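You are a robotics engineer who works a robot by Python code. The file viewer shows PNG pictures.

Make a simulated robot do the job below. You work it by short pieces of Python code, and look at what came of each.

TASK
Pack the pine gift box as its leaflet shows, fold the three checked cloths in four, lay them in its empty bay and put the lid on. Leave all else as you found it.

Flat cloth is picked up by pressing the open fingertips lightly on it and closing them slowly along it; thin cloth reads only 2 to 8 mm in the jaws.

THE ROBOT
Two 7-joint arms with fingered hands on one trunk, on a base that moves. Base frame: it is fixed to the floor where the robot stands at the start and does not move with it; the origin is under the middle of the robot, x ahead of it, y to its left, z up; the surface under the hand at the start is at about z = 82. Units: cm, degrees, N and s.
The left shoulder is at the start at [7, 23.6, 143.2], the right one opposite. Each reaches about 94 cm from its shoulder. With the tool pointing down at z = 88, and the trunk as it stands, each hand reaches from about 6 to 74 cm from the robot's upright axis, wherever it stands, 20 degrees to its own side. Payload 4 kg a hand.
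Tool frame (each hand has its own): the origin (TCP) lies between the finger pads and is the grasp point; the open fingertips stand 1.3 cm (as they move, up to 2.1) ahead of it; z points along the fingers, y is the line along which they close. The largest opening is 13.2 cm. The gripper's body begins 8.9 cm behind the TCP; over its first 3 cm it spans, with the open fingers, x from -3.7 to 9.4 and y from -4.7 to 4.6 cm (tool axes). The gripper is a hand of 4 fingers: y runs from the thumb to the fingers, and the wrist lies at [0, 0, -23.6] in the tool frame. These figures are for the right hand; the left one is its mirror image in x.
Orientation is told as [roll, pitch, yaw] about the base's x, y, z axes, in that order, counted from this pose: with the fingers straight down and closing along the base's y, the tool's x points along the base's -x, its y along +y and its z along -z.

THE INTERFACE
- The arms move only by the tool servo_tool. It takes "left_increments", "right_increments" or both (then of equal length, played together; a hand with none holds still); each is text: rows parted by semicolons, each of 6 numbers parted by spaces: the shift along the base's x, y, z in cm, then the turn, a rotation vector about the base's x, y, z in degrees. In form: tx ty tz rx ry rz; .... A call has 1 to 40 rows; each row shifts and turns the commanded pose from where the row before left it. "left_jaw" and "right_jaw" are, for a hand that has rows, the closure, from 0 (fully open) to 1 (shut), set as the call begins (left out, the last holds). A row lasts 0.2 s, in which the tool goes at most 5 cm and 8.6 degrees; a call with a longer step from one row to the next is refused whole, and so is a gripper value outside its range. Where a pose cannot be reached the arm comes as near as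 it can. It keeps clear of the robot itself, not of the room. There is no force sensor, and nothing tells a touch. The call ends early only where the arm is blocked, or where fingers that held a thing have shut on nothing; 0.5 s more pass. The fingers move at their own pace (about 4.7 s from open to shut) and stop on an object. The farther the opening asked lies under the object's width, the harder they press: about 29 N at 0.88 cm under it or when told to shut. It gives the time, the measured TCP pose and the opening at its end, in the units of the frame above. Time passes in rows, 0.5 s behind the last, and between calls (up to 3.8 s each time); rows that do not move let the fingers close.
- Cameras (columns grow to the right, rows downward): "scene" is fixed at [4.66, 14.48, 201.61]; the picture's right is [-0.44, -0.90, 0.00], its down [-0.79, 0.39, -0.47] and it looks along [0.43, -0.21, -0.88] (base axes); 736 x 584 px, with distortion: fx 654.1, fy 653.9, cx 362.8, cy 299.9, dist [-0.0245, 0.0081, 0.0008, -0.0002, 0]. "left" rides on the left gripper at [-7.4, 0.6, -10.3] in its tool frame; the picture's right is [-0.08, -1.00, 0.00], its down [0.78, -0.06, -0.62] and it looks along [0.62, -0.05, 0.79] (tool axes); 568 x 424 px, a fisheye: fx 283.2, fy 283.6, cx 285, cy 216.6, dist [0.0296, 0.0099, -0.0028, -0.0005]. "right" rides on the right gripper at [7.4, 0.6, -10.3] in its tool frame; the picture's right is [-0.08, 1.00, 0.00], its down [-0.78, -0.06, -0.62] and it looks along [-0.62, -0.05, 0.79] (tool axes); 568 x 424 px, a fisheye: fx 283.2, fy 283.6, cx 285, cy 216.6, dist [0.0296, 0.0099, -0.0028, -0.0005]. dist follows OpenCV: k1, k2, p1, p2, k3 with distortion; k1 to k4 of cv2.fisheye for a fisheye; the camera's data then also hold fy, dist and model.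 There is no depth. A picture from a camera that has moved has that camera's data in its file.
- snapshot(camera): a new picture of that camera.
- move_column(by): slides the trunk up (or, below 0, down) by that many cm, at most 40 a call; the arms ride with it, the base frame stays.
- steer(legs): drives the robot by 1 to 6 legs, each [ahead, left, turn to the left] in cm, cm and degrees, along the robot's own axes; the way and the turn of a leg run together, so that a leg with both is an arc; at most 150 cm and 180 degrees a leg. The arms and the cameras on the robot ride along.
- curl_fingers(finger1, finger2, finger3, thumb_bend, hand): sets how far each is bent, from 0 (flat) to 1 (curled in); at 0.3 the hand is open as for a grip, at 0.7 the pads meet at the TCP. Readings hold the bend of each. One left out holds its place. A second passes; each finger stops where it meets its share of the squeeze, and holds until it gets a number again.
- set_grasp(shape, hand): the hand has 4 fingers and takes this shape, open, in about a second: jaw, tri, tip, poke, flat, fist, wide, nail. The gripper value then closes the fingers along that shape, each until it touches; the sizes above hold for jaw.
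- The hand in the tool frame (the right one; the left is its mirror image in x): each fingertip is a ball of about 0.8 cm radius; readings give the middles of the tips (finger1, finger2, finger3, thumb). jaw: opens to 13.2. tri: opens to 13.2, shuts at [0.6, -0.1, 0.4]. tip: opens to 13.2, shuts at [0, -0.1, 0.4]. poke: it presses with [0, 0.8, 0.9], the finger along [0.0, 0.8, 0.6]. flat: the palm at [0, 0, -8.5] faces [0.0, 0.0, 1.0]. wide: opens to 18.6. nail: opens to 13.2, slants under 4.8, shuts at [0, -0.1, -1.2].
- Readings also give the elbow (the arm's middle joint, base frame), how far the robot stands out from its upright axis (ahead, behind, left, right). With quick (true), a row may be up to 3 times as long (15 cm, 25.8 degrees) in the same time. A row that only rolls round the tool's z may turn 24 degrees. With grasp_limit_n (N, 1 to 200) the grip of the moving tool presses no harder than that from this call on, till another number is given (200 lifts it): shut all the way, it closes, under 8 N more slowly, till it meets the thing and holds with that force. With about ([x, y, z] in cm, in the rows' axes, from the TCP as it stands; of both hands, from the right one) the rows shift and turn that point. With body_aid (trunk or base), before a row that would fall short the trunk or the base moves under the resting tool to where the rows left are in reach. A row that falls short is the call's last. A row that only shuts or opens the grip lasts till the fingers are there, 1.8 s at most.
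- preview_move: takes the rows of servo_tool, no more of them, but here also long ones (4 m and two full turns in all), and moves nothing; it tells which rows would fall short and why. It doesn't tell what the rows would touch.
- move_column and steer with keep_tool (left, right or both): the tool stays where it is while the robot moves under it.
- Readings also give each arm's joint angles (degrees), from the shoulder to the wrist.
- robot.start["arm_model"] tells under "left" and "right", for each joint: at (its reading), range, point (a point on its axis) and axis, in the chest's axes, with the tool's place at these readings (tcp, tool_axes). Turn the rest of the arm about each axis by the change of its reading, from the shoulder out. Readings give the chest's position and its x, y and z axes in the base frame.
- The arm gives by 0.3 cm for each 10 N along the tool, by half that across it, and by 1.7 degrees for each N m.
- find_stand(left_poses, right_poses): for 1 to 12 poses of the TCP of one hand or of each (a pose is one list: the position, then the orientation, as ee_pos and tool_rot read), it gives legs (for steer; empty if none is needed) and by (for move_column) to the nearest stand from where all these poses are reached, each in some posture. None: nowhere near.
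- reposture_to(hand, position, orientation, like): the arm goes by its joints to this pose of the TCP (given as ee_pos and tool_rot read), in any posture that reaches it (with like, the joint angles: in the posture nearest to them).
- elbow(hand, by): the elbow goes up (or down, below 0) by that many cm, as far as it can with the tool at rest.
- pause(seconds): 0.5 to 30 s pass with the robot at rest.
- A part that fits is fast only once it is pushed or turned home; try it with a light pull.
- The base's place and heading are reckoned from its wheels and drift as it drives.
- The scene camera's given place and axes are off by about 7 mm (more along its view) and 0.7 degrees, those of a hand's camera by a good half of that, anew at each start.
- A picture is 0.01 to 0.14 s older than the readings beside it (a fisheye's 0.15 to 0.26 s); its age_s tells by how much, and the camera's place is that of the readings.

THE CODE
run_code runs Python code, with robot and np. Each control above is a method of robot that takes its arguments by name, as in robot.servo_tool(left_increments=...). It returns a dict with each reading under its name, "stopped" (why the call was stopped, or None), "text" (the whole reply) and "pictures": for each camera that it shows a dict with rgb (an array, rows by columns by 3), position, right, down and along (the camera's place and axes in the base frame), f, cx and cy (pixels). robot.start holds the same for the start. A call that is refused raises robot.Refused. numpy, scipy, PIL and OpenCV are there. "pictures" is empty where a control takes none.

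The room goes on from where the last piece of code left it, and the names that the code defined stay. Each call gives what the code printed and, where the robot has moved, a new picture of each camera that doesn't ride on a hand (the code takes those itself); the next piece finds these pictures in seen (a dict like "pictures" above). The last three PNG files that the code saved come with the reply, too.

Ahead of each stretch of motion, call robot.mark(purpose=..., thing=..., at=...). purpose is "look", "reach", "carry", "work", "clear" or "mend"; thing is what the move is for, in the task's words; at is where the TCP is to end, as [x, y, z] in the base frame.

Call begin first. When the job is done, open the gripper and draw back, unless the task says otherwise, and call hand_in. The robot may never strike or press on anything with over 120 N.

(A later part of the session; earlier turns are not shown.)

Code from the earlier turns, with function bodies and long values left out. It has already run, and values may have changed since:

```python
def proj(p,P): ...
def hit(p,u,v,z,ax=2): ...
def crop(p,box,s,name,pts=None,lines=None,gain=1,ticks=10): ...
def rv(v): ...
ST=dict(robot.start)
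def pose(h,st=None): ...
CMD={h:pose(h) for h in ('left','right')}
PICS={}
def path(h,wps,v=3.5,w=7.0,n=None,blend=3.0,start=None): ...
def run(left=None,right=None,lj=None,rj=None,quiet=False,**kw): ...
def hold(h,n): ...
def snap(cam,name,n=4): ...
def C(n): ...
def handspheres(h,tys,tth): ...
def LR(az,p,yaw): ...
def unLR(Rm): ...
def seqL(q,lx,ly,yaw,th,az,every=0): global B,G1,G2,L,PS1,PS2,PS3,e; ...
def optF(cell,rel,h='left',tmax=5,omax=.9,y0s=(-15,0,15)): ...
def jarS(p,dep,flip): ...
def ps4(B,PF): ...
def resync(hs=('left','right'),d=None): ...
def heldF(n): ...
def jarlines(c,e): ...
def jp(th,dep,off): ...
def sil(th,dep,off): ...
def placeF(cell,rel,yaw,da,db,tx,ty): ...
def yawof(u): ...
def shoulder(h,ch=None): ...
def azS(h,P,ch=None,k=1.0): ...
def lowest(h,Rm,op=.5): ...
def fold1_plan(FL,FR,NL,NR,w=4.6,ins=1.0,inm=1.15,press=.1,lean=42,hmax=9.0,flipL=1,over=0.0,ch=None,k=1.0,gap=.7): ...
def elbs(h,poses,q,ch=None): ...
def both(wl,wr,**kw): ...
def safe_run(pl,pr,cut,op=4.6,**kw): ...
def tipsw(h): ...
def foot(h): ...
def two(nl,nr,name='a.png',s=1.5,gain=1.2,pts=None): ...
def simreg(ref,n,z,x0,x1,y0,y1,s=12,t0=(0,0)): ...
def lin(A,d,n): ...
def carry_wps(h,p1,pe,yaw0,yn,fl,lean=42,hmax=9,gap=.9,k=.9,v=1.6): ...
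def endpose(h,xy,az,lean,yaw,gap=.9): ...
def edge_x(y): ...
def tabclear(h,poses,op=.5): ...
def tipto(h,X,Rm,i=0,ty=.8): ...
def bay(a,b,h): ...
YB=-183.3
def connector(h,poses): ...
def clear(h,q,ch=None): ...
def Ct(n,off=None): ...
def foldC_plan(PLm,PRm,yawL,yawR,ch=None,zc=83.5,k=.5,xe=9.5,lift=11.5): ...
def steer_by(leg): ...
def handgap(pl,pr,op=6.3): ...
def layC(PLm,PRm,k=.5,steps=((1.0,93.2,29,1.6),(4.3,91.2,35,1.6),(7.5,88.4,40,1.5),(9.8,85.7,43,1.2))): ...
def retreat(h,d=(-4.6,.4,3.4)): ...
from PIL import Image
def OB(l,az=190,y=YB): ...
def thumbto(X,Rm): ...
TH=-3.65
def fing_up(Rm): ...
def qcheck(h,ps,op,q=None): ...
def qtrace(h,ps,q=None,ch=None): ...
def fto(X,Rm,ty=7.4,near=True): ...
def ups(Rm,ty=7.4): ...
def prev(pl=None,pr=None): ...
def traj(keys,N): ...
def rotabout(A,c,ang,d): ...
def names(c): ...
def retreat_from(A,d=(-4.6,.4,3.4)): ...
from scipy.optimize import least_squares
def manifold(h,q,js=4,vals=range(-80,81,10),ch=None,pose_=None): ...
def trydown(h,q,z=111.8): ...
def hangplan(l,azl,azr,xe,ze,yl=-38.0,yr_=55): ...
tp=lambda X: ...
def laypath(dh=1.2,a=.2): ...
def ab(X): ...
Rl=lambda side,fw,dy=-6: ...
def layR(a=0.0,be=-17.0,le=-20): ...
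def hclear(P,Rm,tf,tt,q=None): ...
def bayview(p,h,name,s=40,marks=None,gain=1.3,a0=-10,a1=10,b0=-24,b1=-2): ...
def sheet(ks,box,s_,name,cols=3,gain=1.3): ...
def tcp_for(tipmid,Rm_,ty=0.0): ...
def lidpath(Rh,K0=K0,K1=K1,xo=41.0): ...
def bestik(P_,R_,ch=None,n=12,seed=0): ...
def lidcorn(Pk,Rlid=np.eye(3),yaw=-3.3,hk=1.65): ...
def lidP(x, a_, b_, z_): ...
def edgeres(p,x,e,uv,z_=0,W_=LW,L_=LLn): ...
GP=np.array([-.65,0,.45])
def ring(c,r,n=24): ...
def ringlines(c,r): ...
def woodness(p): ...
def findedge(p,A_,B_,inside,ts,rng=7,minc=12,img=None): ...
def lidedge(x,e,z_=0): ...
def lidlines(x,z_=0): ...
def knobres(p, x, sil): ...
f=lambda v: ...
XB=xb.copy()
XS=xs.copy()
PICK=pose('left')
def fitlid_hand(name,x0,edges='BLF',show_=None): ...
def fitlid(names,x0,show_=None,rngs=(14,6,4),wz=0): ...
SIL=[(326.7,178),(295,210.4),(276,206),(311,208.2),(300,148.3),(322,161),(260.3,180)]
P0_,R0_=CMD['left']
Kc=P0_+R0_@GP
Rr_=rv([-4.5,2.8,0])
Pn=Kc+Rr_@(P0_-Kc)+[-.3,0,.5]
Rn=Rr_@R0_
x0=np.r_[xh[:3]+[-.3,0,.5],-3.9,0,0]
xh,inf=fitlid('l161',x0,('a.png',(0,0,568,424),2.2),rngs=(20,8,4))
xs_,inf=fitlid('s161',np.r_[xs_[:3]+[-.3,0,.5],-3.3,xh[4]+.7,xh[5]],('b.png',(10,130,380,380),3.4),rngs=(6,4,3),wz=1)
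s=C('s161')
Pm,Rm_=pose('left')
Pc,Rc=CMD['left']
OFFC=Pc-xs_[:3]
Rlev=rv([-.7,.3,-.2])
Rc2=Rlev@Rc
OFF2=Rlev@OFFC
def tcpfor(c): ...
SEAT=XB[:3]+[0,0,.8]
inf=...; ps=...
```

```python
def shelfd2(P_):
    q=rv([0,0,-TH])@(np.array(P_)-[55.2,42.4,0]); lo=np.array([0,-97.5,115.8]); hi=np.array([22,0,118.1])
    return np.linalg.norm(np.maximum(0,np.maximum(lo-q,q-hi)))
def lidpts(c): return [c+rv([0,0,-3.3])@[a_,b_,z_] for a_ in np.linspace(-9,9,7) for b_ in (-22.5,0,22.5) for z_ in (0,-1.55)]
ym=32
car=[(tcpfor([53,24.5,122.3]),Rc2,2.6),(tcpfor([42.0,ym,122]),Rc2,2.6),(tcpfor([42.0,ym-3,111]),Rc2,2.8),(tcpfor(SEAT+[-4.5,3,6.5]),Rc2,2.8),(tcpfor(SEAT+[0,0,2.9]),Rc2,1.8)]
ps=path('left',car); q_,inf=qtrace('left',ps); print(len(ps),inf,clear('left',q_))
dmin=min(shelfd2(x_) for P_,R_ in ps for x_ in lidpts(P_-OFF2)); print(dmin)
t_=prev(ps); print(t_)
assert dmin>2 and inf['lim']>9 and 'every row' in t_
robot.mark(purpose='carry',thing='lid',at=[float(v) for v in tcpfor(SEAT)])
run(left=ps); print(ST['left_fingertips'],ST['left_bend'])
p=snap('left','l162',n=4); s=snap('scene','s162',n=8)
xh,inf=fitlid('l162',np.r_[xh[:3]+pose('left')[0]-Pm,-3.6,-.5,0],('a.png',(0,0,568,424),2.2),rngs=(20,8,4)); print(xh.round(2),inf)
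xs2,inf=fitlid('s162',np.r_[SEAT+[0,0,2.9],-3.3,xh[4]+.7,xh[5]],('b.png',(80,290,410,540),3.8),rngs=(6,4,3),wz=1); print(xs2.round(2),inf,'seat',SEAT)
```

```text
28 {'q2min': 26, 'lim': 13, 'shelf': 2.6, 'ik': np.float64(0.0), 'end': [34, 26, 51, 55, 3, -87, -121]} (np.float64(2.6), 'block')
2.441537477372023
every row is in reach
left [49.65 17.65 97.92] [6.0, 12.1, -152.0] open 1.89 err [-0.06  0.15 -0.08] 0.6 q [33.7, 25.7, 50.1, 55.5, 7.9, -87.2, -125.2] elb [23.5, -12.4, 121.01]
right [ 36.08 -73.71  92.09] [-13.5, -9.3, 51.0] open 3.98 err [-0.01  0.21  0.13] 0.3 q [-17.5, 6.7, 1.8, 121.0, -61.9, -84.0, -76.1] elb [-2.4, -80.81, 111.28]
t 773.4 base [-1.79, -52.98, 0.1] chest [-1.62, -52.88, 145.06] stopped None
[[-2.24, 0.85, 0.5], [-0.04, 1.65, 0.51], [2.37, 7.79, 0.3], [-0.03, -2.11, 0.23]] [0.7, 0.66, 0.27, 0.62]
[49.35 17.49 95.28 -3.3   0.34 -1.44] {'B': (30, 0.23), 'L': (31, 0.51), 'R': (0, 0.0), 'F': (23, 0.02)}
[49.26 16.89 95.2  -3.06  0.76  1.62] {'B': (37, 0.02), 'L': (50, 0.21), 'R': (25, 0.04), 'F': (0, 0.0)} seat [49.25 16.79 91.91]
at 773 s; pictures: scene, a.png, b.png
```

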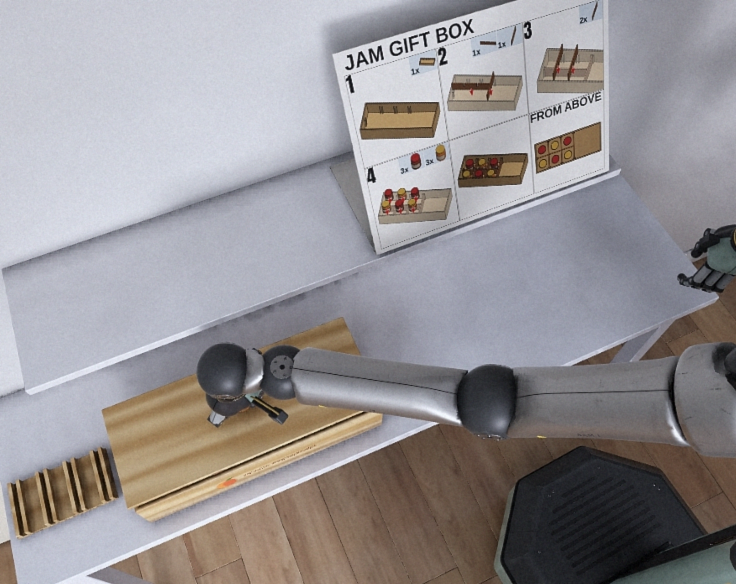

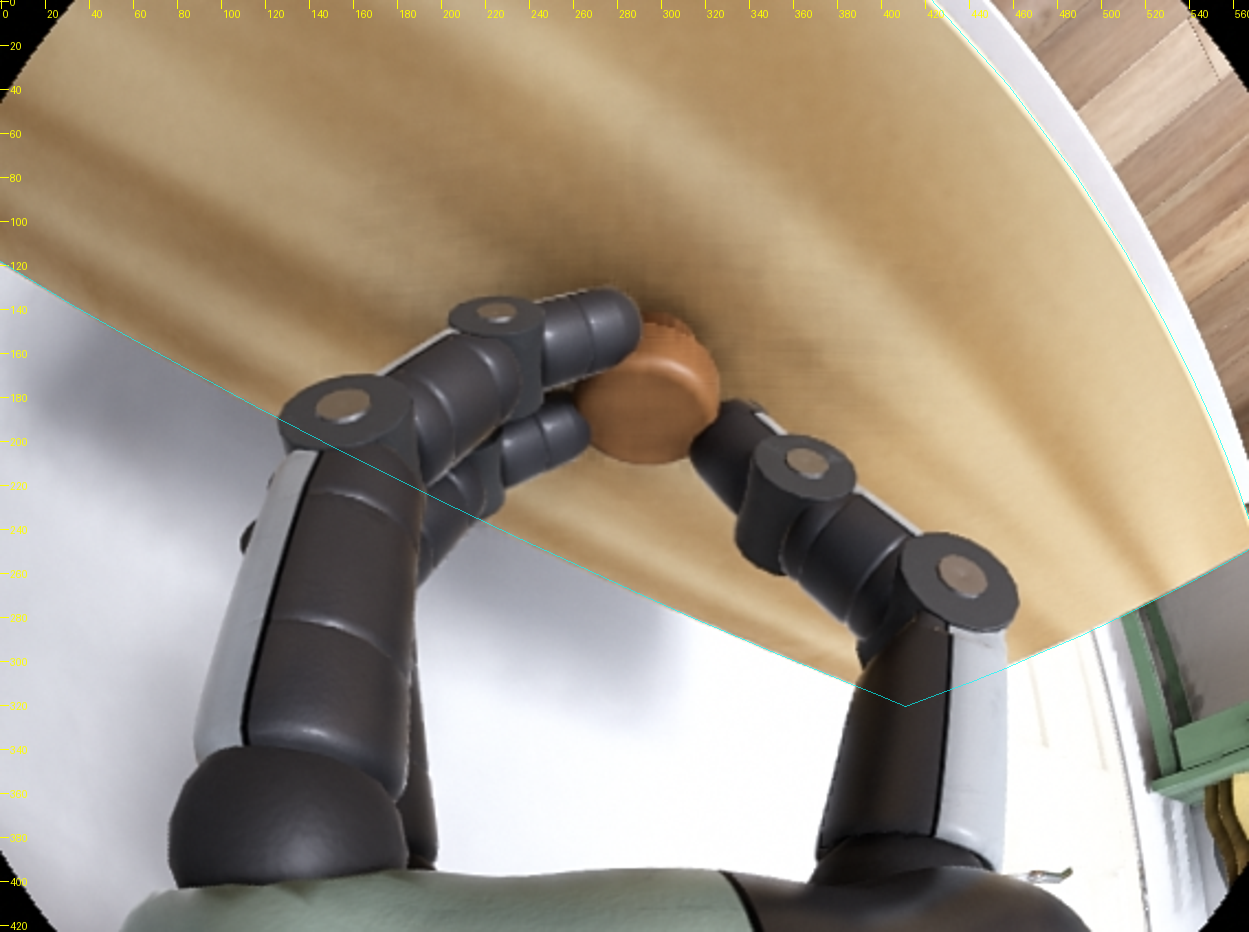

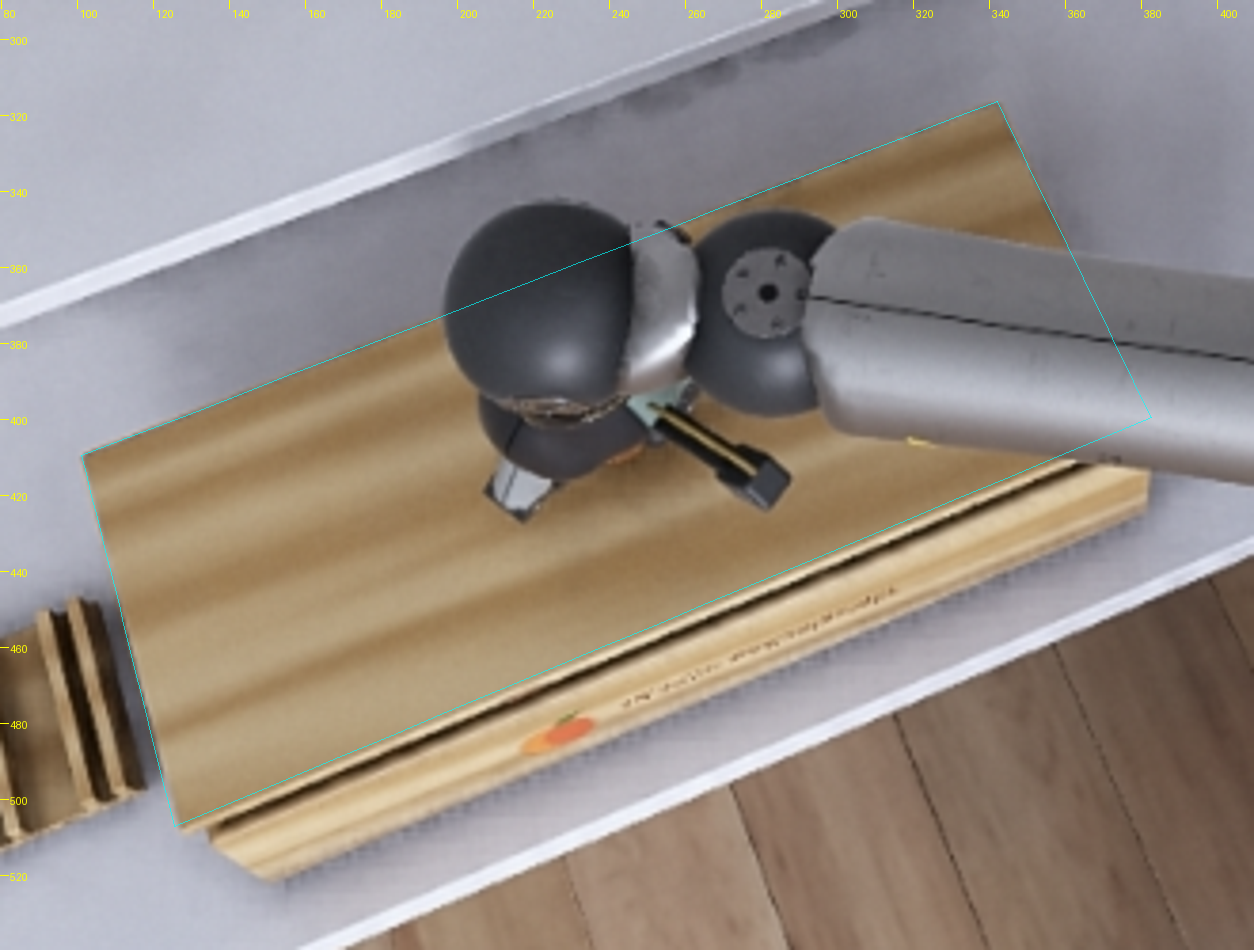

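```python
def fitscene(name,x0,prior=None,show_=None,useF=True):
    p=C(name); x=np.array(x0,float); lum=p['rgb'].astype(float).mean(2)
    for rng in (4,3,3):
        ob_=[(e,0,uv) for e in 'BLR' for uv in findedge(p,*lidedge(x,e,0),x[:3],np.linspace(.03,.97,60),rng=rng)]
        if useF: ob_+=[('F',-.8,uv) for uv in findedge(p,*lidedge(x,'F',-.8),x[:3]+[0,0,-.8],np.linspace(.1,.95,50),rng=rng,img=lum,minc=40)]
        f=lambda v:[edgeres(p,v,e,uv,z_) for e,z_,uv in ob_]+([w_*(v[i]-m_) for i,m_,w_ in prior] if prior else [])
        o=least_squares(f,x,loss='soft_l1',f_scale=.3,diff_step=1e-4,x_scale=.1); x=o.x
    if show_: crop(p,show_[1],show_[2],show_[0],ticks=20,lines=lidlines(x))
    return x,{e:(sum(q[0]==e for q in ob_),round(float(np.median([r for r,q in zip(o.fun,ob_) if q[0]==e] or [0])),2)) for e in 'BLRF'}
for pr_ in (None,[(4,1.0,1),(5,-1.0,1)],[(2,94.8,3),(4,1.0,1),(5,-1.0,1)]):
    x_,inf=fitscene('s162',[49.26,16.89,95,-3.1,.8,-.5],pr_); print(x_.round(2),inf)
print(XB)
# the same fit on the lid lying on the shelf shows the method's own bias
x_,inf=fitlid('s154',XS,rngs=(4,3),wz=0); print(x_.round(2),inf)
```

```text
[49.1  16.99 95.1  -3.41 -0.14 -0.98] {'B': (45, 0.02), 'L': (60, 0.22), 'R': (29, -0.01), 'F': (47, -0.01)}
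[49.1  16.98 95.1  -3.37 -0.04 -0.99] {'B': (45, 0.01), 'L': (60, 0.21), 'R': (29, -0.0), 'F': (46, -0.01)}
[49.11 16.98 95.08 -3.36 -0.01 -1.01] {'B': (45, 0.01), 'L': (60, 0.2), 'R': (29, -0.03), 'F': (47, -0.01)}
[49.25 16.79 91.11 -3.31  0.    0.  ]
[ 63.99  14.17 119.54  -3.26   0.37  -1.19] {'B': (50, 0.02), 'L': (50, 0.19), 'R': (50, 0.22), 'F': (50, 0.21)}
at 773 s; pictures: none, as the robot has not moved
```

```python
P0_,R0_=CMD['left']; Lc=P0_-OFF2; Rr_=rv([-.5,.9,0])
Pn=Lc+Rr_@(P0_-Lc)+[.08,-.15,-1.85]; Rn=Rr_@R0_
Pm=pose('left')[0]
run(left=path('left',[(Pn,Rn,.6)],blend=2))
p=snap('left','l163',n=4); s=snap('scene','s163',n=10)
xh,inf=fitlid('l163',np.r_[xh[:3]+pose('left')[0]-Pm,xh[3],xh[4]-.5,xh[5]+.9],None,rngs=(10,6,4)); print(xh.round(2),inf)
x0=[49.25,16.8,93.2,-3.3,0,0]
for pr_,uF in (([(4,xh[4]+.4,1),(5,xh[5]+.4,1)],False),([(4,xh[4]+.4,1),(5,xh[5]+.4,1)],True),([(2,93.0,4),(4,xh[4]+.4,2),(5,xh[5]+.4,2)],False)):
    x_,inf=fitscene('s163',x0,pr_,useF=uF); print(x_.round(2),inf)
s=C('s163'); crop(s,(95,470,190,535),12,'a.png',ticks=10); crop(s,(300,385,400,450),12,'b.png',ticks=10)
```

```text
left [49.72 17.49 96.01] [6.0, 11.3, -152.1] open 1.89 err [-0.12  0.11 -0.13] 0.3 q [34.1, 26.3, 50.0, 51.3, 7.3, -84.4, -124.7] elb [23.6, -12.12, 121.3]
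right [ 36.08 -73.72  92.09] [-13.5, -9.3, 51.0] open 3.98 err [-0.01  0.2   0.13] 0.3 q [-17.5, 6.7, 1.8, 121.0, -61.9, -84.0, -76.1] elb [-2.4, -80.81, 111.28]
t 775.1 base [-1.79, -52.98, 0.1] chest [-1.62, -52.89, 145.06] stopped None
[49.41 17.34 93.38 -3.41 -0.14 -1.45] {'B': (30, 0.22), 'L': (28, 0.49), 'R': (0, 0.0), 'F': (23, 0.24)}
[49.16 16.7  93.11 -3.07 -0.02 -0.52] {'B': (44, 0.01), 'L': (60, -0.02), 'R': (28, -0.03), 'F': (0, 0.0)}
[49.16 16.7  93.11 -3.07 -0.02 -0.52] {'B': (44, 0.01), 'L': (60, -0.02), 'R': (28, -0.03), 'F': (0, 0.0)}
[49.15 16.71 93.08 -3.07  0.02 -0.92] {'B': (44, -0.0), 'L': (60, 0.0), 'R': (28, -0.04), 'F': (0, 0.0)}
at 775 s; pictures: scene, a.png, b.png
```

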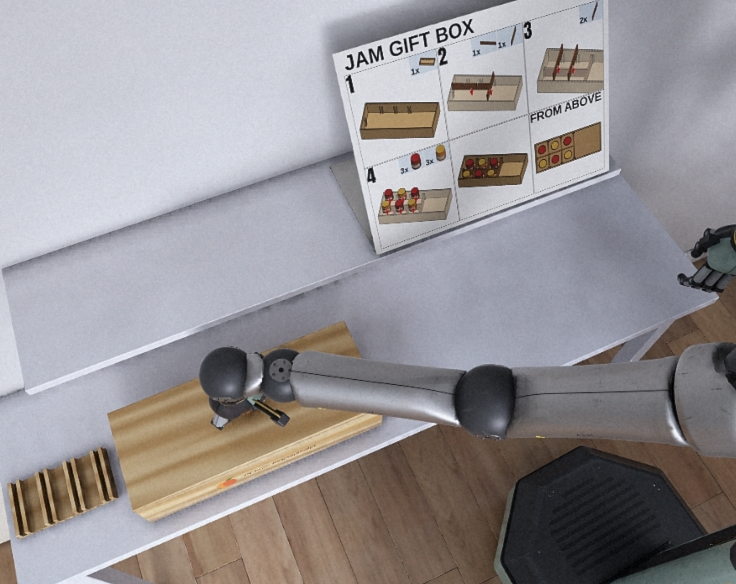

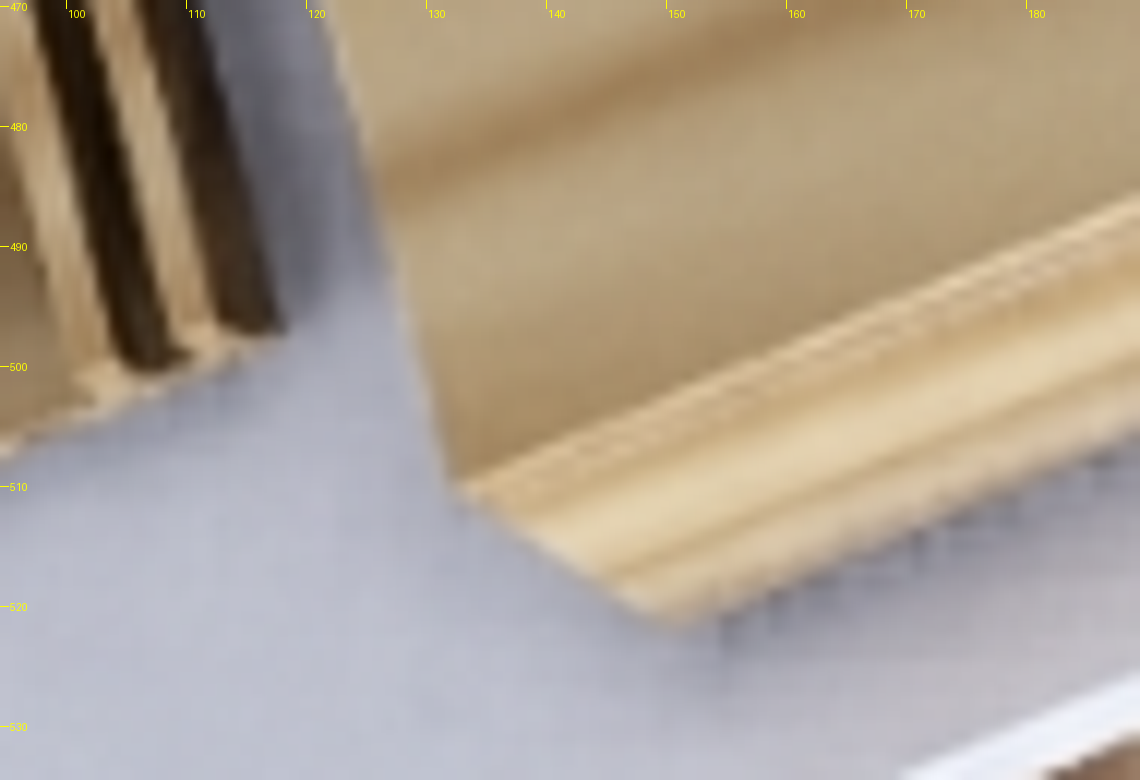

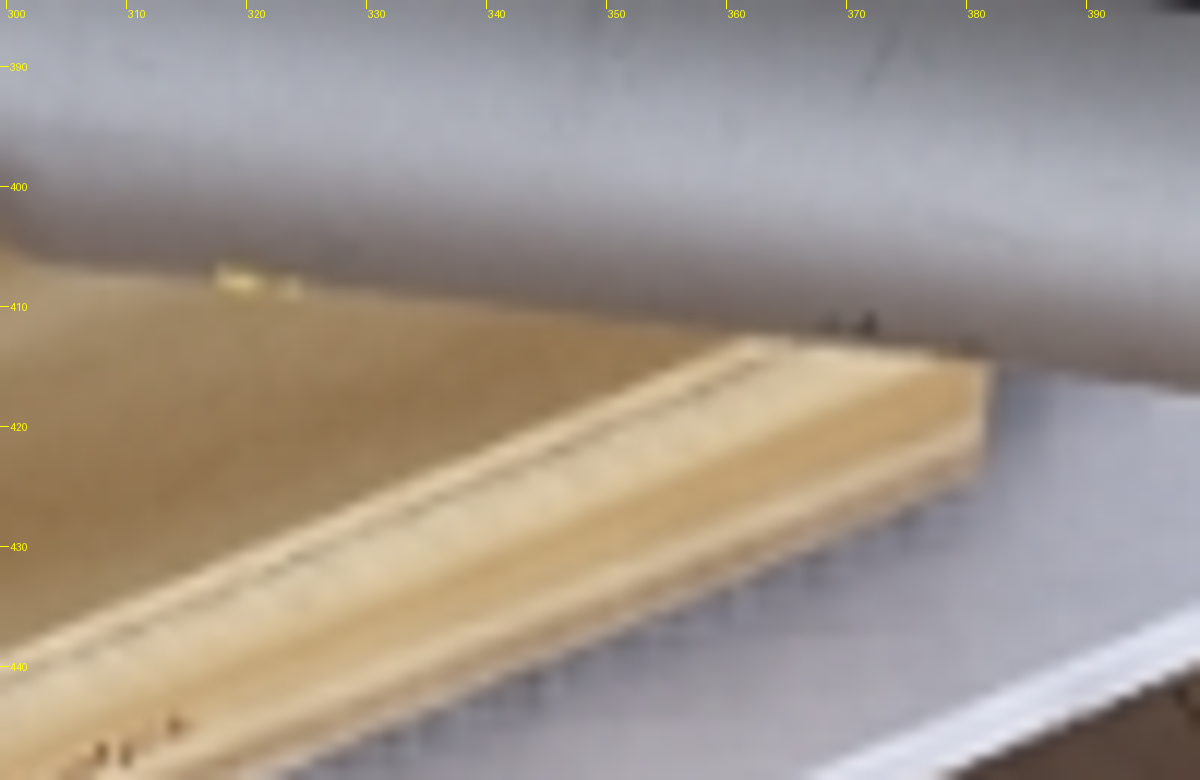

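```python
P0_,R0_=CMD['left']; Lc=P0_-OFF2; Rr_=rv([0,.6,-.22])
Pn=Lc+Rr_@(P0_-Lc)+[.08,.08,0]; Rn=Rr_@R0_
Pm=pose('left')[0]
robot.mark(purpose='carry',thing='lid',at=[float(v) for v in Pn+[0,0,-1.35]])
run(left=path('left',[(Pn+[0,0,-.2],Rn,.3),(Pn+[0,0,-1.35],Rn,.3)],blend=2)); print(ST['left_fingertips'])
p=snap('left','l164',n=4); s=snap('scene','s164',n=10)
xh,inf=fitlid('l164',np.r_[xh[:3]+pose('left')[0]-Pm,xh[3],xh[4],xh[5]+.6],None,rngs=(10,6,4)); print(xh.round(2),inf)
x0=[49.25,16.8,91.9,-3.3,0,0]
for pr_ in ([(4,0,.3),(5,0,1)],[(4,0,5),(5,0,5)]):
    x_,inf=fitscene('s164',x0,pr_,useF=False); print(x_.round(2),inf)
s=C('s164'); crop(s,(95,470,190,535),12,'a.png',ticks=10); crop(s,(300,385,400,450),12,'b.png',ticks=10)
crop(s,(80,290,410,540),3.8,'c.png',ticks=20,lines=lidlines(np.r_[SEAT,XB[3],0,0]))
```

```text
left [49.84 17.63 94.78] [5.8, 10.6, -152.1] open 1.89 err [-0.12  0.17 -0.  ] 0.6 q [34.8, 27.3, 49.5, 47.4, 6.9, -82.2, -124.1] elb [23.71, -11.6, 121.79]
right [ 36.08 -73.73  92.09] [-13.5, -9.3, 51.0] open 3.98 err [-0.01  0.19  0.13] 0.3 q [-17.5, 6.7, 1.8, 121.0, -61.9, -84.0, -76.1] elb [-2.4, -80.81, 111.28]
t 777.0 base [-1.79, -52.98, 0.1] chest [-1.63, -52.9, 145.07] stopped None
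[[-2.24, 0.85, 0.5], [-0.02, 1.5, 0.5], [2.37, 7.79, 0.3], [-0.03, -2.11, 0.23]]
[49.5  17.44 92.13 -3.34  0.04 -0.89] {'B': (30, 0.02), 'L': (14, 0.03), 'R': (0, 0.0), 'F': (23, 0.03)}
[49.32 16.85 91.88 -2.97  0.46  0.29] {'B': (40, -0.0), 'L': (60, -0.0), 'R': (27, -0.03), 'F': (0, 0.0)}
[49.31 16.9  91.87 -3.15  0.02  0.  ] {'B': (40, 0.01), 'L': (60, -0.01), 'R': (27, -0.01), 'F': (0, 0.0)}
at 777 s; pictures: scene, a.png, b.png, c.png
```

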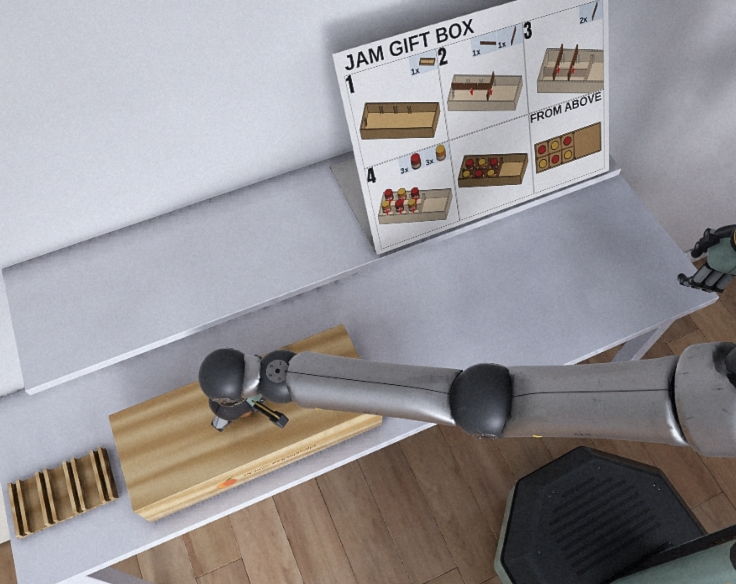

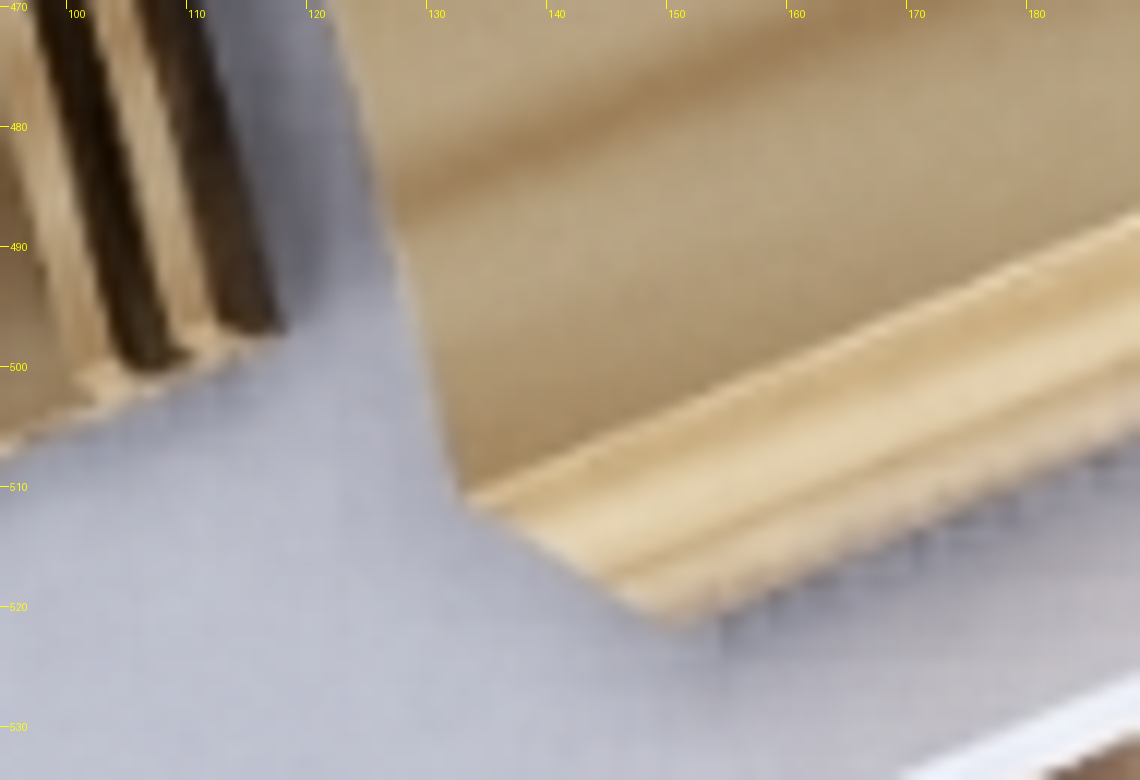

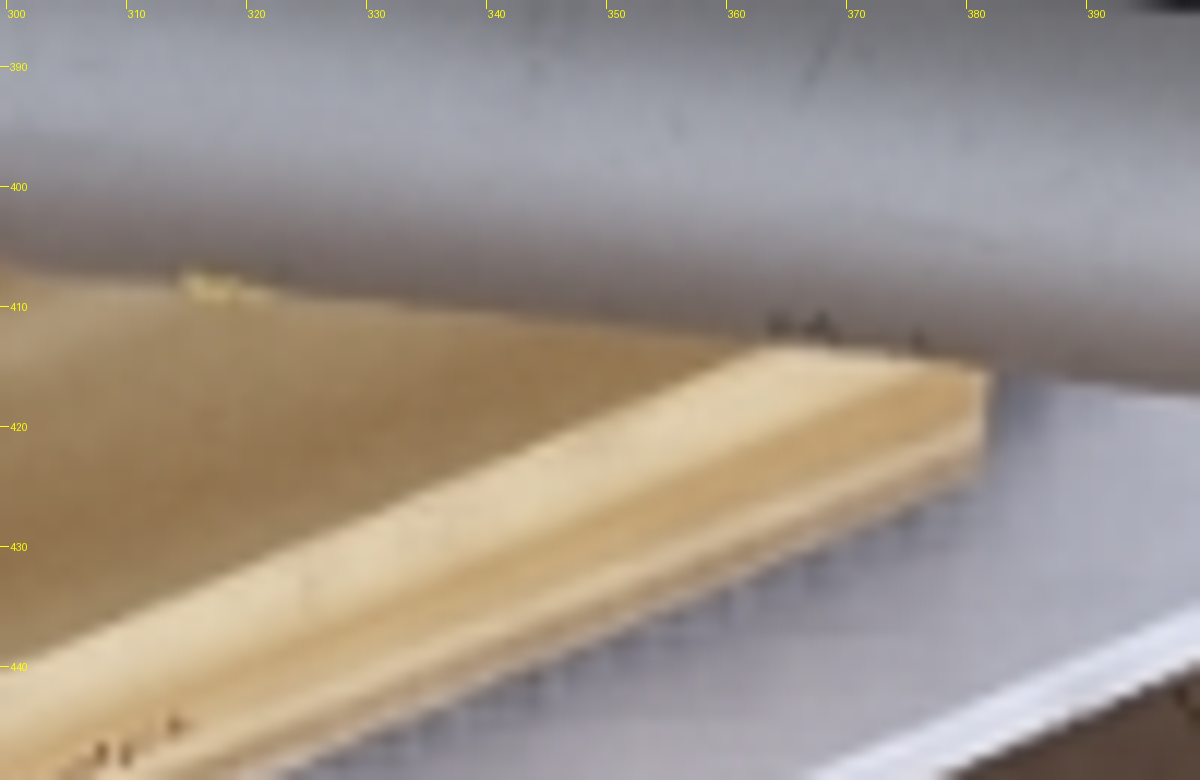

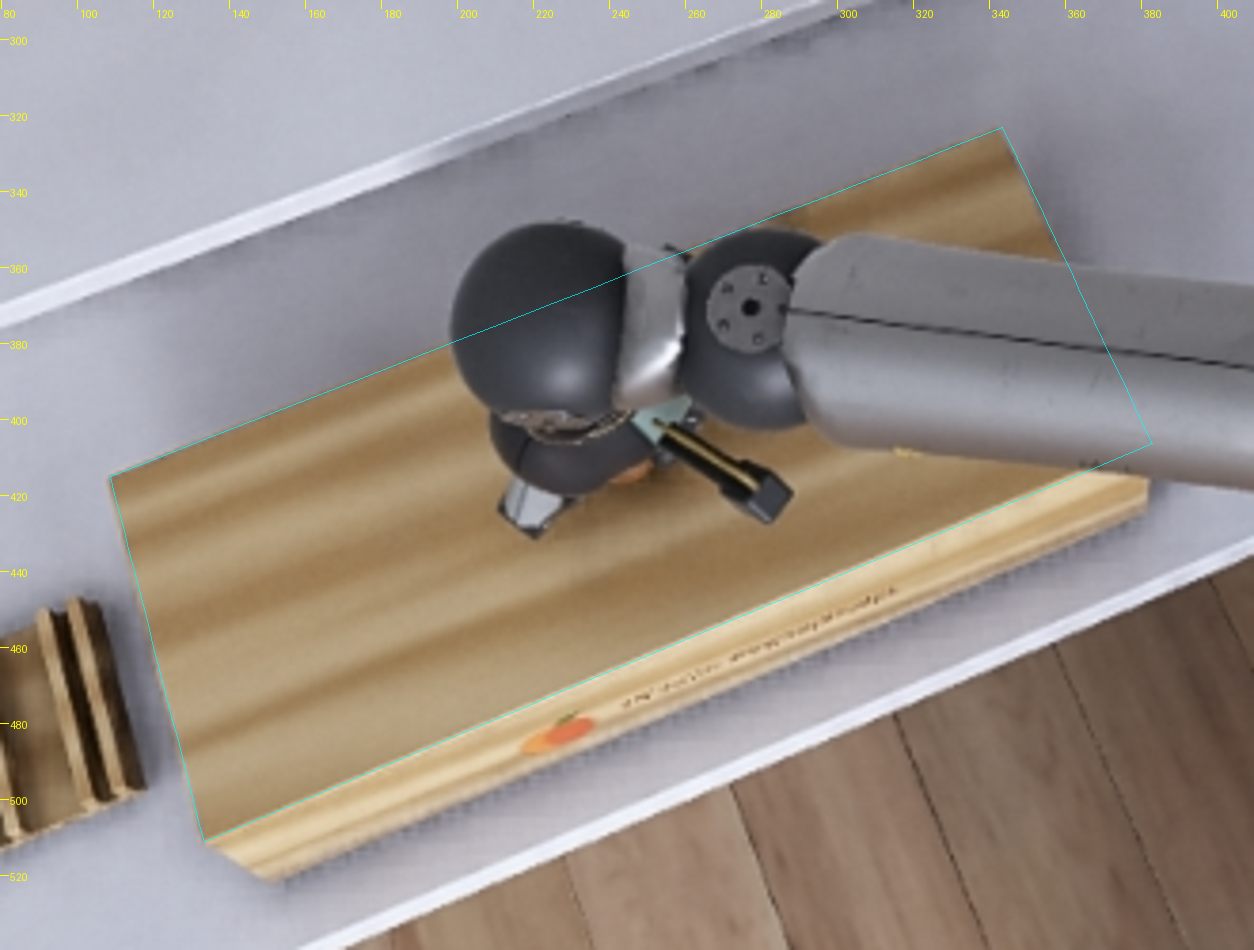

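```python
P0_,R0_=CMD['left']; PSEAT=P0_.copy()
robot.mark(purpose='work',thing='lid',at=[float(v) for v in P0_+[0,0,-.6]])
run(left=path('left',[(P0_+[0,0,-.6],R0_,.25)],blend=1.5)); print(ST['left_fingertips'])
s=snap('scene','s165',n=10)
x_,inf=fitscene('s165',[49.25,16.8,91.9,-3.3,0,0],[(4,0,5),(5,0,5)],useF=False); print(x_.round(2),inf)
d=np.abs(PICS['s165']['rgb'].astype(float)-PICS['s164']['rgb']).mean(2)
Image.fromarray(np.clip(d[290:540,80:410]*12,0,255).astype(np.uint8)).resize((990,750)).save('a.png')
```

```text
left [49.85 17.62 94.73] [5.7, 10.7, -152.0] open 1.91 err [-0.11  0.16  0.55] 0.6 q [35.0, 27.5, 49.4, 46.5, 6.7, -81.6, -123.9] elb [23.82, -11.39, 122.0]
right [ 36.04 -73.8   92.09] [-13.5, -9.4, 51.0] open 3.98 err [-0.05  0.12  0.13] 0.4 q [-17.4, 6.8, 1.7, 121.0, -61.8, -84.0, -76.0] elb [-2.3, -80.89, 111.31]
t 777.8 base [-1.79, -52.98, 0.1] chest [-1.72, -53.05, 145.09] stopped None
[[-2.24, 0.85, 0.5], [-0.03, 1.51, 0.42], [2.37, 7.79, 0.3], [-0.03, -2.11, 0.23]]
[49.3  16.89 91.85 -3.17  0.01  0.  ] {'B': (41, 0.0), 'L': (60, 0.0), 'R': (27, -0.02), 'F': (0, 0.0)}
at 778 s; pictures: scene, a.png
```

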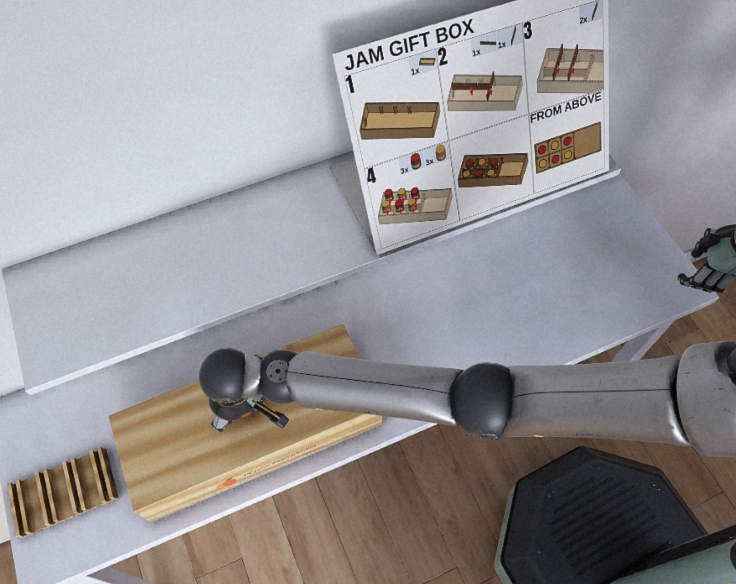

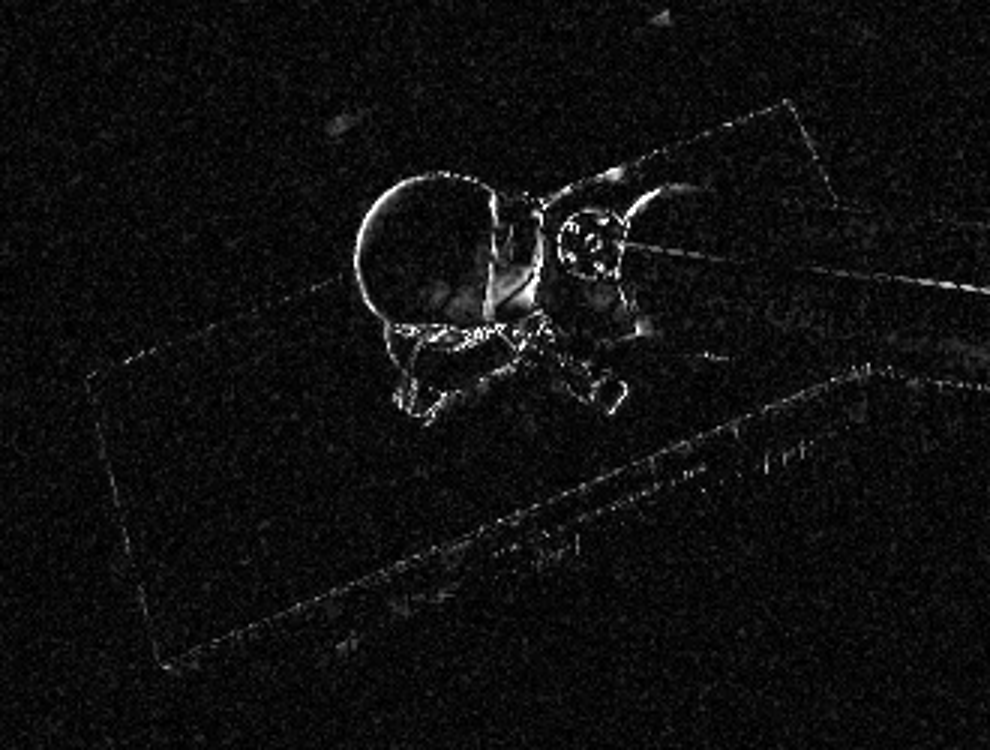

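```python
robot.mark(purpose='work',thing='lid',at=[float(v) for v in PSEAT+[0,0,.5]])
run(left=path('left',[(PSEAT+[0,0,.5],R0_,.35)],blend=1.5)); print(ST['left_fingertips'])
s=snap('scene','s166',n=10); p=snap('left','l166',n=4)
for pr_ in ([(4,0,5),(5,0,5)],[(4,0,.3),(5,0,1)]):
    x_,inf=fitscene('s166',[49.25,16.8,91.9,-3.3,0,0],pr_,useF=False); print(x_.round(2),inf)
d=np.abs(PICS['s166']['rgb'].astype(float)-PICS['s164']['rgb']).mean(2)
Image.fromarray(np.clip(d[290:540,80:410]*12,0,255).astype(np.uint8)).resize((990,750)).save('a.png')
```

```text
left [49.85 17.58 95.21] [5.9, 10.5, -152.1] open 1.91 err [-0.11  0.12 -0.07] 0.7 q [34.8, 27.3, 49.3, 48.1, 6.7, -83.0, -123.8] elb [23.69, -11.6, 121.8]
right [ 36.07 -73.71  92.1 ] [-13.5, -9.3, 51.0] open 3.98 err [-0.02  0.21  0.14] 0.3 q [-17.5, 6.7, 1.9, 121.1, -61.9, -84.0, -76.2] elb [-2.4, -80.81, 111.21]
t 779.2 base [-1.79, -52.98, 0.1] chest [-1.64, -52.86, 145.04] stopped None
[[-2.24, 0.85, 0.5], [-0.03, 1.51, 0.42], [2.37, 7.79, 0.3], [-0.03, -2.11, 0.23]]
[49.35 16.77 92.26 -3.03 -0.01  0.01] {'B': (41, -0.0), 'L': (60, 0.0), 'R': (27, -0.0), 'F': (0, 0.0)}
[49.36 16.78 92.27 -3.06 -0.1   0.08] {'B': (41, -0.0), 'L': (60, 0.01), 'R': (27, -0.02), 'F': (0, 0.0)}
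at 779 s; pictures: scene, a.png
```

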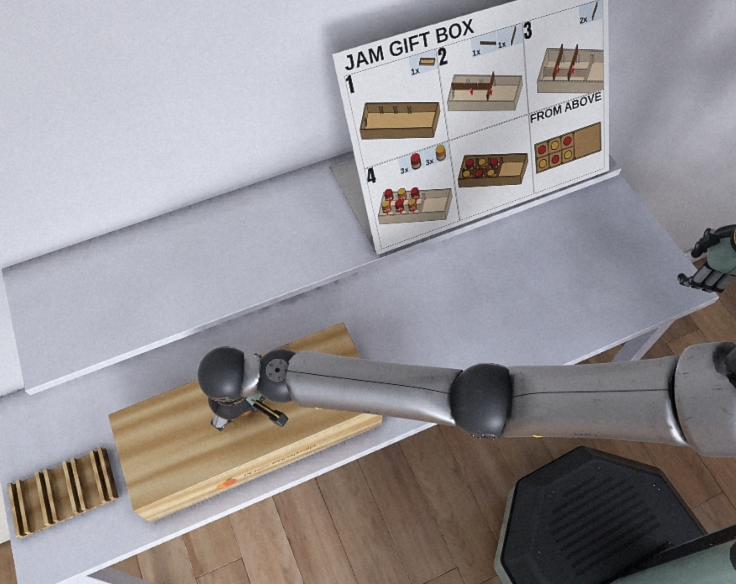

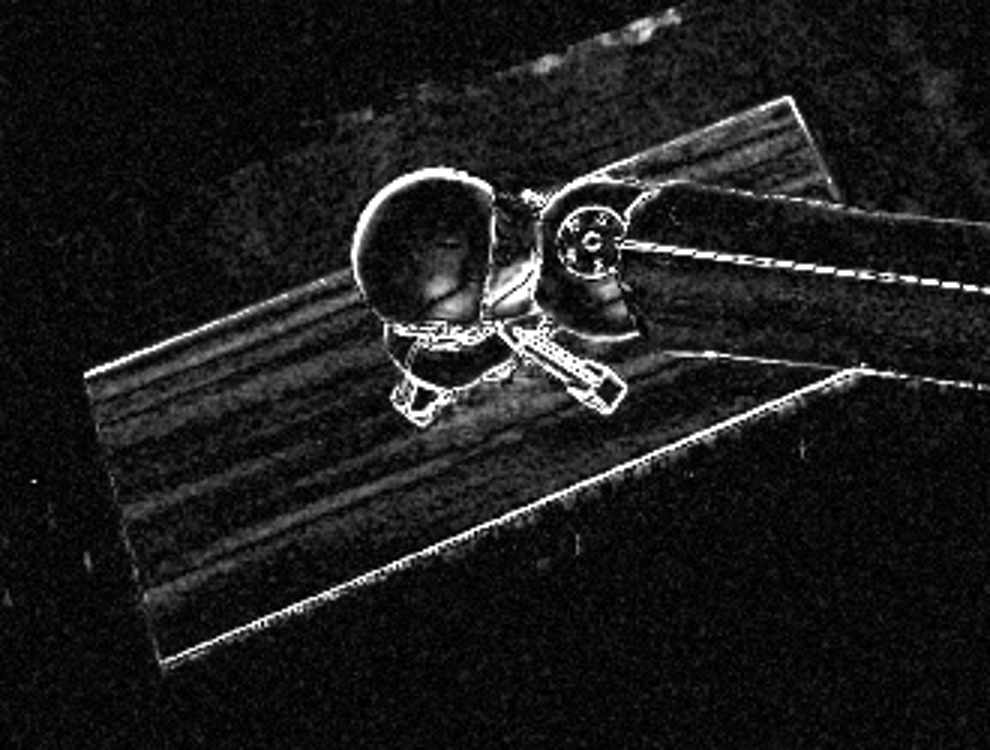

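```python
robot.mark(purpose='work',thing='lid',at=[float(v) for v in PSEAT+[0,0,-.9]])
Pd=PSEAT+[-.04,-.06,0]
run(left=path('left',[(Pd+[0,0,-.95],R0_,.35)],blend=1.5)); print(ST['left_fingertips'])
s=snap('scene','s167',n=10)
x_,inf=fitscene('s167',[49.25,16.8,91.9,-3.3,0,0],[(4,0,5),(5,0,5)],useF=False); print(x_.round(2),inf)
robot.mark(purpose='clear',thing='lid',at=[float(v) for v in PSEAT])
run(left=path('left',[(Pd+[0,0,.05],R0_,.5)],blend=1),quiet=True)
run(left=hold('left',3),lj=.6); print(ST['left_fingertips'])
s=snap('scene','s168',n=10)
x_,inf=fitscene('s168',[49.25,16.8,91.9,-3.3,0,0],[(4,0,5),(5,0,5)],useF=False); print(x_.round(2),inf)
for Pe,Re in ((np.array([34,9,96]),LR(208,50,YB+30)),(np.array([34,9,97]),LR(212,42,YB+35))):
    ps=path('left',[(CMD['left'][0]+[-1,0,3],R0_,1.5),(np.array([41,13,100]),LR(200,28,YB+30),3),(Pe,Re,3)]); print(len(ps),qtrace('left',ps)[1],Pe+Re@[-7.4,.6,-10.3])
```

```text
left [49.83 17.61 94.72] [5.6, 10.9, -152.1] open 1.91 err [-0.09  0.21  0.89] 0.5 q [34.9, 27.5, 49.5, 46.5, 6.2, -81.4, -123.6] elb [23.7, -11.39, 121.9]
right [ 36.02 -73.85  92.04] [-13.5, -9.4, 51.0] open 3.98 err [-0.07  0.07  0.08] 0.4 q [-17.3, 6.9, 1.6, 120.9, -61.8, -84.0, -76.0] elb [-2.29, -80.89, 111.3]
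t 780.5 base [-1.79, -52.99, 0.1] chest [-1.76, -53.13, 145.09] stopped None
[[-2.26, 0.65, 0.45], [-0.03, 1.51, 0.42], [2.37, 7.79, 0.3], [-0.03, -2.11, 0.23]]
[49.29 16.89 91.86 -3.22  0.03 -0.  ] {'B': (41, 0.01), 'L': (60, -0.0), 'R': (27, -0.01), 'F': (0, 0.0)}
left [49.82 17.52 94.84] [5.9, 10.6, -152.1] open 5.43 err [-0.1   0.12  0.01] 0.6 q [34.7, 27.3, 49.5, 47.5, 6.2, -82.4, -123.4] elb [23.7, -11.5, 121.81]
right [ 36.1  -73.75  92.08] [-13.5, -9.3, 51.0] open 3.98 err [0.01 0.17 0.12] 0.3 q [-17.4, 6.7, 1.8, 121.0, -61.9, -84.0, -76.1] elb [-2.3, -80.8, 111.2]
t 783.1 base [-1.79, -52.98, 0.1] chest [-1.66, -52.92, 145.05] stopped None
[[-2.33, 3.39, 0.52], [0.03, 3.39, 0.51], [2.26, 10.21, -1.2], [-0.04, -3.73, 0.29]]
[49.22 16.88 91.85 -3.36  0.02  0.  ] {'B': (38, 0.0), 'L': (60, 0.0), 'R': (26, -0.0), 'F': (0, 0.0)}
12 {'q2min': -8, 'lim': 3, 'shelf': 3.8, 'ik': np.float64(0.0), 'end': [58, 0, 134, 105, -39, -80, -169]} [23.03  2.68 96.94]
12 {'q2min': -12, 'lim': 11, 'shelf': 3.8, 'ik': np.float64(0.0), 'end': [43, -12, 109, 109, -20, -76, -153]} [23.79  1.96 99.7 ]
at 783 s; pictures: scene
```

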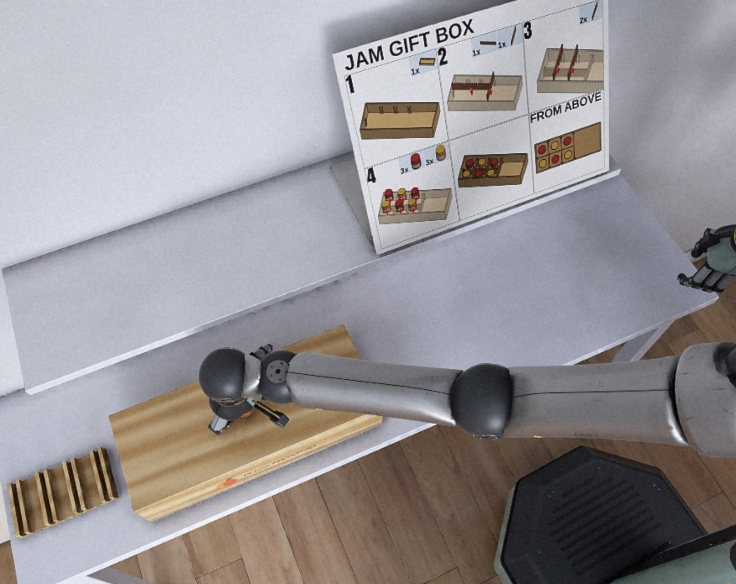

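```python
R0_=CMD['left'][1]
for Pe,az,ln,dy in (([32,6,96],235,40,45),([30,6,95],240,36,45),([30,4,94],240,32,45),([30,8,94],245,40,50),([32,4,95],245,42,50)):
    Pe=np.array(Pe,float); Re=LR(az,ln,YB+dy)
    ps=path('left',[(CMD['left'][0]+[-1,0,3],R0_,1.5),(np.array([40,13,99.5]),LR(210,22,YB+34),3),(Pe,Re,3)]); S_=handspheres('left',(7.3,7.3,10),-7.5)
    def lidclear(P_,R_):
        c=(S_[:,:3]@R_.T+P_-[49.4,17.2,0])@rv([0,0,-3.3]); d=np.maximum(np.abs(c-[0,0,87])-[9,22.5,5.1],0); return (np.linalg.norm(d,axis=1)-S_[:,3]).min()
    print(Pe,az,ln,len(ps),qtrace('left',ps)[1],(Pe+Re@[-7.4,.6,-10.3]).round(0),round(min(lidclear(*x) for x in ps[2:]),1))
```

```text
[32.  6. 96.] 235 40 13 {'q2min': -20, 'lim': 3, 'shelf': 3.8, 'ik': np.float64(0.0), 'end': [2, -20, 61, 116, 9, -59, -124]} [24. -3. 99.] 2.3
[30.  6. 95.] 240 36 13 {'q2min': -15, 'lim': 8, 'shelf': 3.8, 'ik': np.float64(0.0), 'end': [-5, -15, 52, 115, 19, -63, -122]} [23. -3. 99.] 1.3
[30.  4. 94.] 240 32 14 {'q2min': -12, 'lim': 11, 'shelf': 3.8, 'ik': np.float64(0.0), 'end': [-9, -12, 45, 115, 23, -68, -119]} [23. -5. 99.] 0.4
[30.  8. 94.] 245 40 13 {'q2min': -14, 'lim': 9, 'shelf': 3.8, 'ik': np.float64(0.0), 'end': [-4, -14, 51, 111, 22, -56, -121]} [23. -2. 97.] 0.2
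[32.  4. 95.] 245 42 13 {'q2min': -14, 'lim': 9, 'shelf': 3.8, 'ik': np.float64(0.0), 'end': [-10, -14, 38, 115, 35, -53, -121]} [25. -6. 98.] 1.1
at 783 s; pictures: none, as the robot has not moved
```

```python
opts=[]
for Pe,az,ln,dy in (([29,10,91],225,22,35),([28,12,91],230,24,35),([29,12,92],235,26,38),([28,9,91],235,20,35)):
    Pe=np.array(Pe,float); Re=LR(az,ln,YB+dy)
    ps=path('left',[(CMD['left'][0]+[-1,0,3],R0_,1.5),(np.array([40,15,99.5]),LR(205,17,YB+32),3),(np.array([31,12.5,97]),Re,3),(Pe,Re,3)])
    inf=qtrace('left',ps)[1]; lc=round(min(lidclear(*x) for x in ps[2:]),1)
    print(Pe,az,ln,len(ps),inf,(Pe+Re@[-7.4,.6,-10.3]).round(0),lc); opts.append((ps,Pe,inf,lc))
```

```text
[29. 10. 91.] 225 22 14 {'q2min': -6, 'lim': 17, 'shelf': 3.8, 'ik': np.float64(0.0), 'end': [9, -6, 71, 101, 4, -79, -134]} [21.  3. 98.] 1.9
[28. 12. 91.] 230 24 14 {'q2min': -5, 'lim': 18, 'shelf': 3.8, 'ik': np.float64(0.0), 'end': [9, -5, 72, 100, 2, -76, -134]} [20.  5. 97.] 2.1
[29. 12. 92.] 235 26 14 {'q2min': -5, 'lim': 18, 'shelf': 3.8, 'ik': np.float64(0.0), 'end': [6, -5, 66, 102, 6, -74, -129]} [21.  4. 98.] 1.5
[28.  9. 91.] 235 20 14 {'q2min': -5, 'lim': 18, 'shelf': 3.8, 'ik': np.float64(0.0), 'end': [2, -5, 62, 103, 7, -80, -128]} [20.  2. 98.] 1.9
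at 783 s; pictures: none, as the robot has not moved
```

```python
ps,Pe,inf,lc=opts[1]
t_=prev(ps); print(t_); assert 'every row' in t_
robot.mark(purpose='clear',thing='lid',at=[float(v) for v in Pe])
run(left=ps,lj=0.0)
p=snap('left','l169',n=10); s=snap('scene','s169',n=10)
x_,inf=fitscene('s169',[49.25,16.8,91.9,-3.3,0,0],[(4,0,.3),(5,0,1)],useF=False); print(x_.round(2),inf)
crop(p,(0,0,568,424),2.2,'a.png',ticks=20)
c_=proj(C('l169'),lidP(np.r_[SEAT,-3.3,0,0],-9,0,-.8)); print(c_)
crop(p,(int(c_[0])-90,int(c_[1])-70,int(c_[0])+90,int(c_[1])+60),7,'b.png',ticks=10)
crop(s,(0,130,736,584),1.7,'c.png',ticks=50)
```

```text
every row is in reach
left [27.93 12.2  90.91] [-7.9, 22.3, -149.5] open 13.18 err [-0.07  0.2  -0.09] 0.6 q [8.9, -5.0, 72.2, 100.1, 3.5, -76.1, -135.3] elb [11.4, -29.61, 110.8]
right [ 36.1  -73.79  92.08] [-13.5, -9.3, 51.0] open 3.98 err [0.01 0.13 0.12] 0.3 q [-17.3, 6.8, 1.7, 120.8, -61.8, -84.1, -76.1] elb [-2.22, -80.9, 111.2]
t 786.8 base [-1.79, -52.98, 0.1] chest [-1.79, -53.04, 145.08] stopped None
[49.17 16.82 92.03 -3.15  0.18  0.24] {'B': (60, 0.0), 'L': (60, 0.01), 'R': (60, -0.01), 'F': (0, 0.0)}
[247.33 286.12]
at 787 s; pictures: scene, a.png, b.png, c.png
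```

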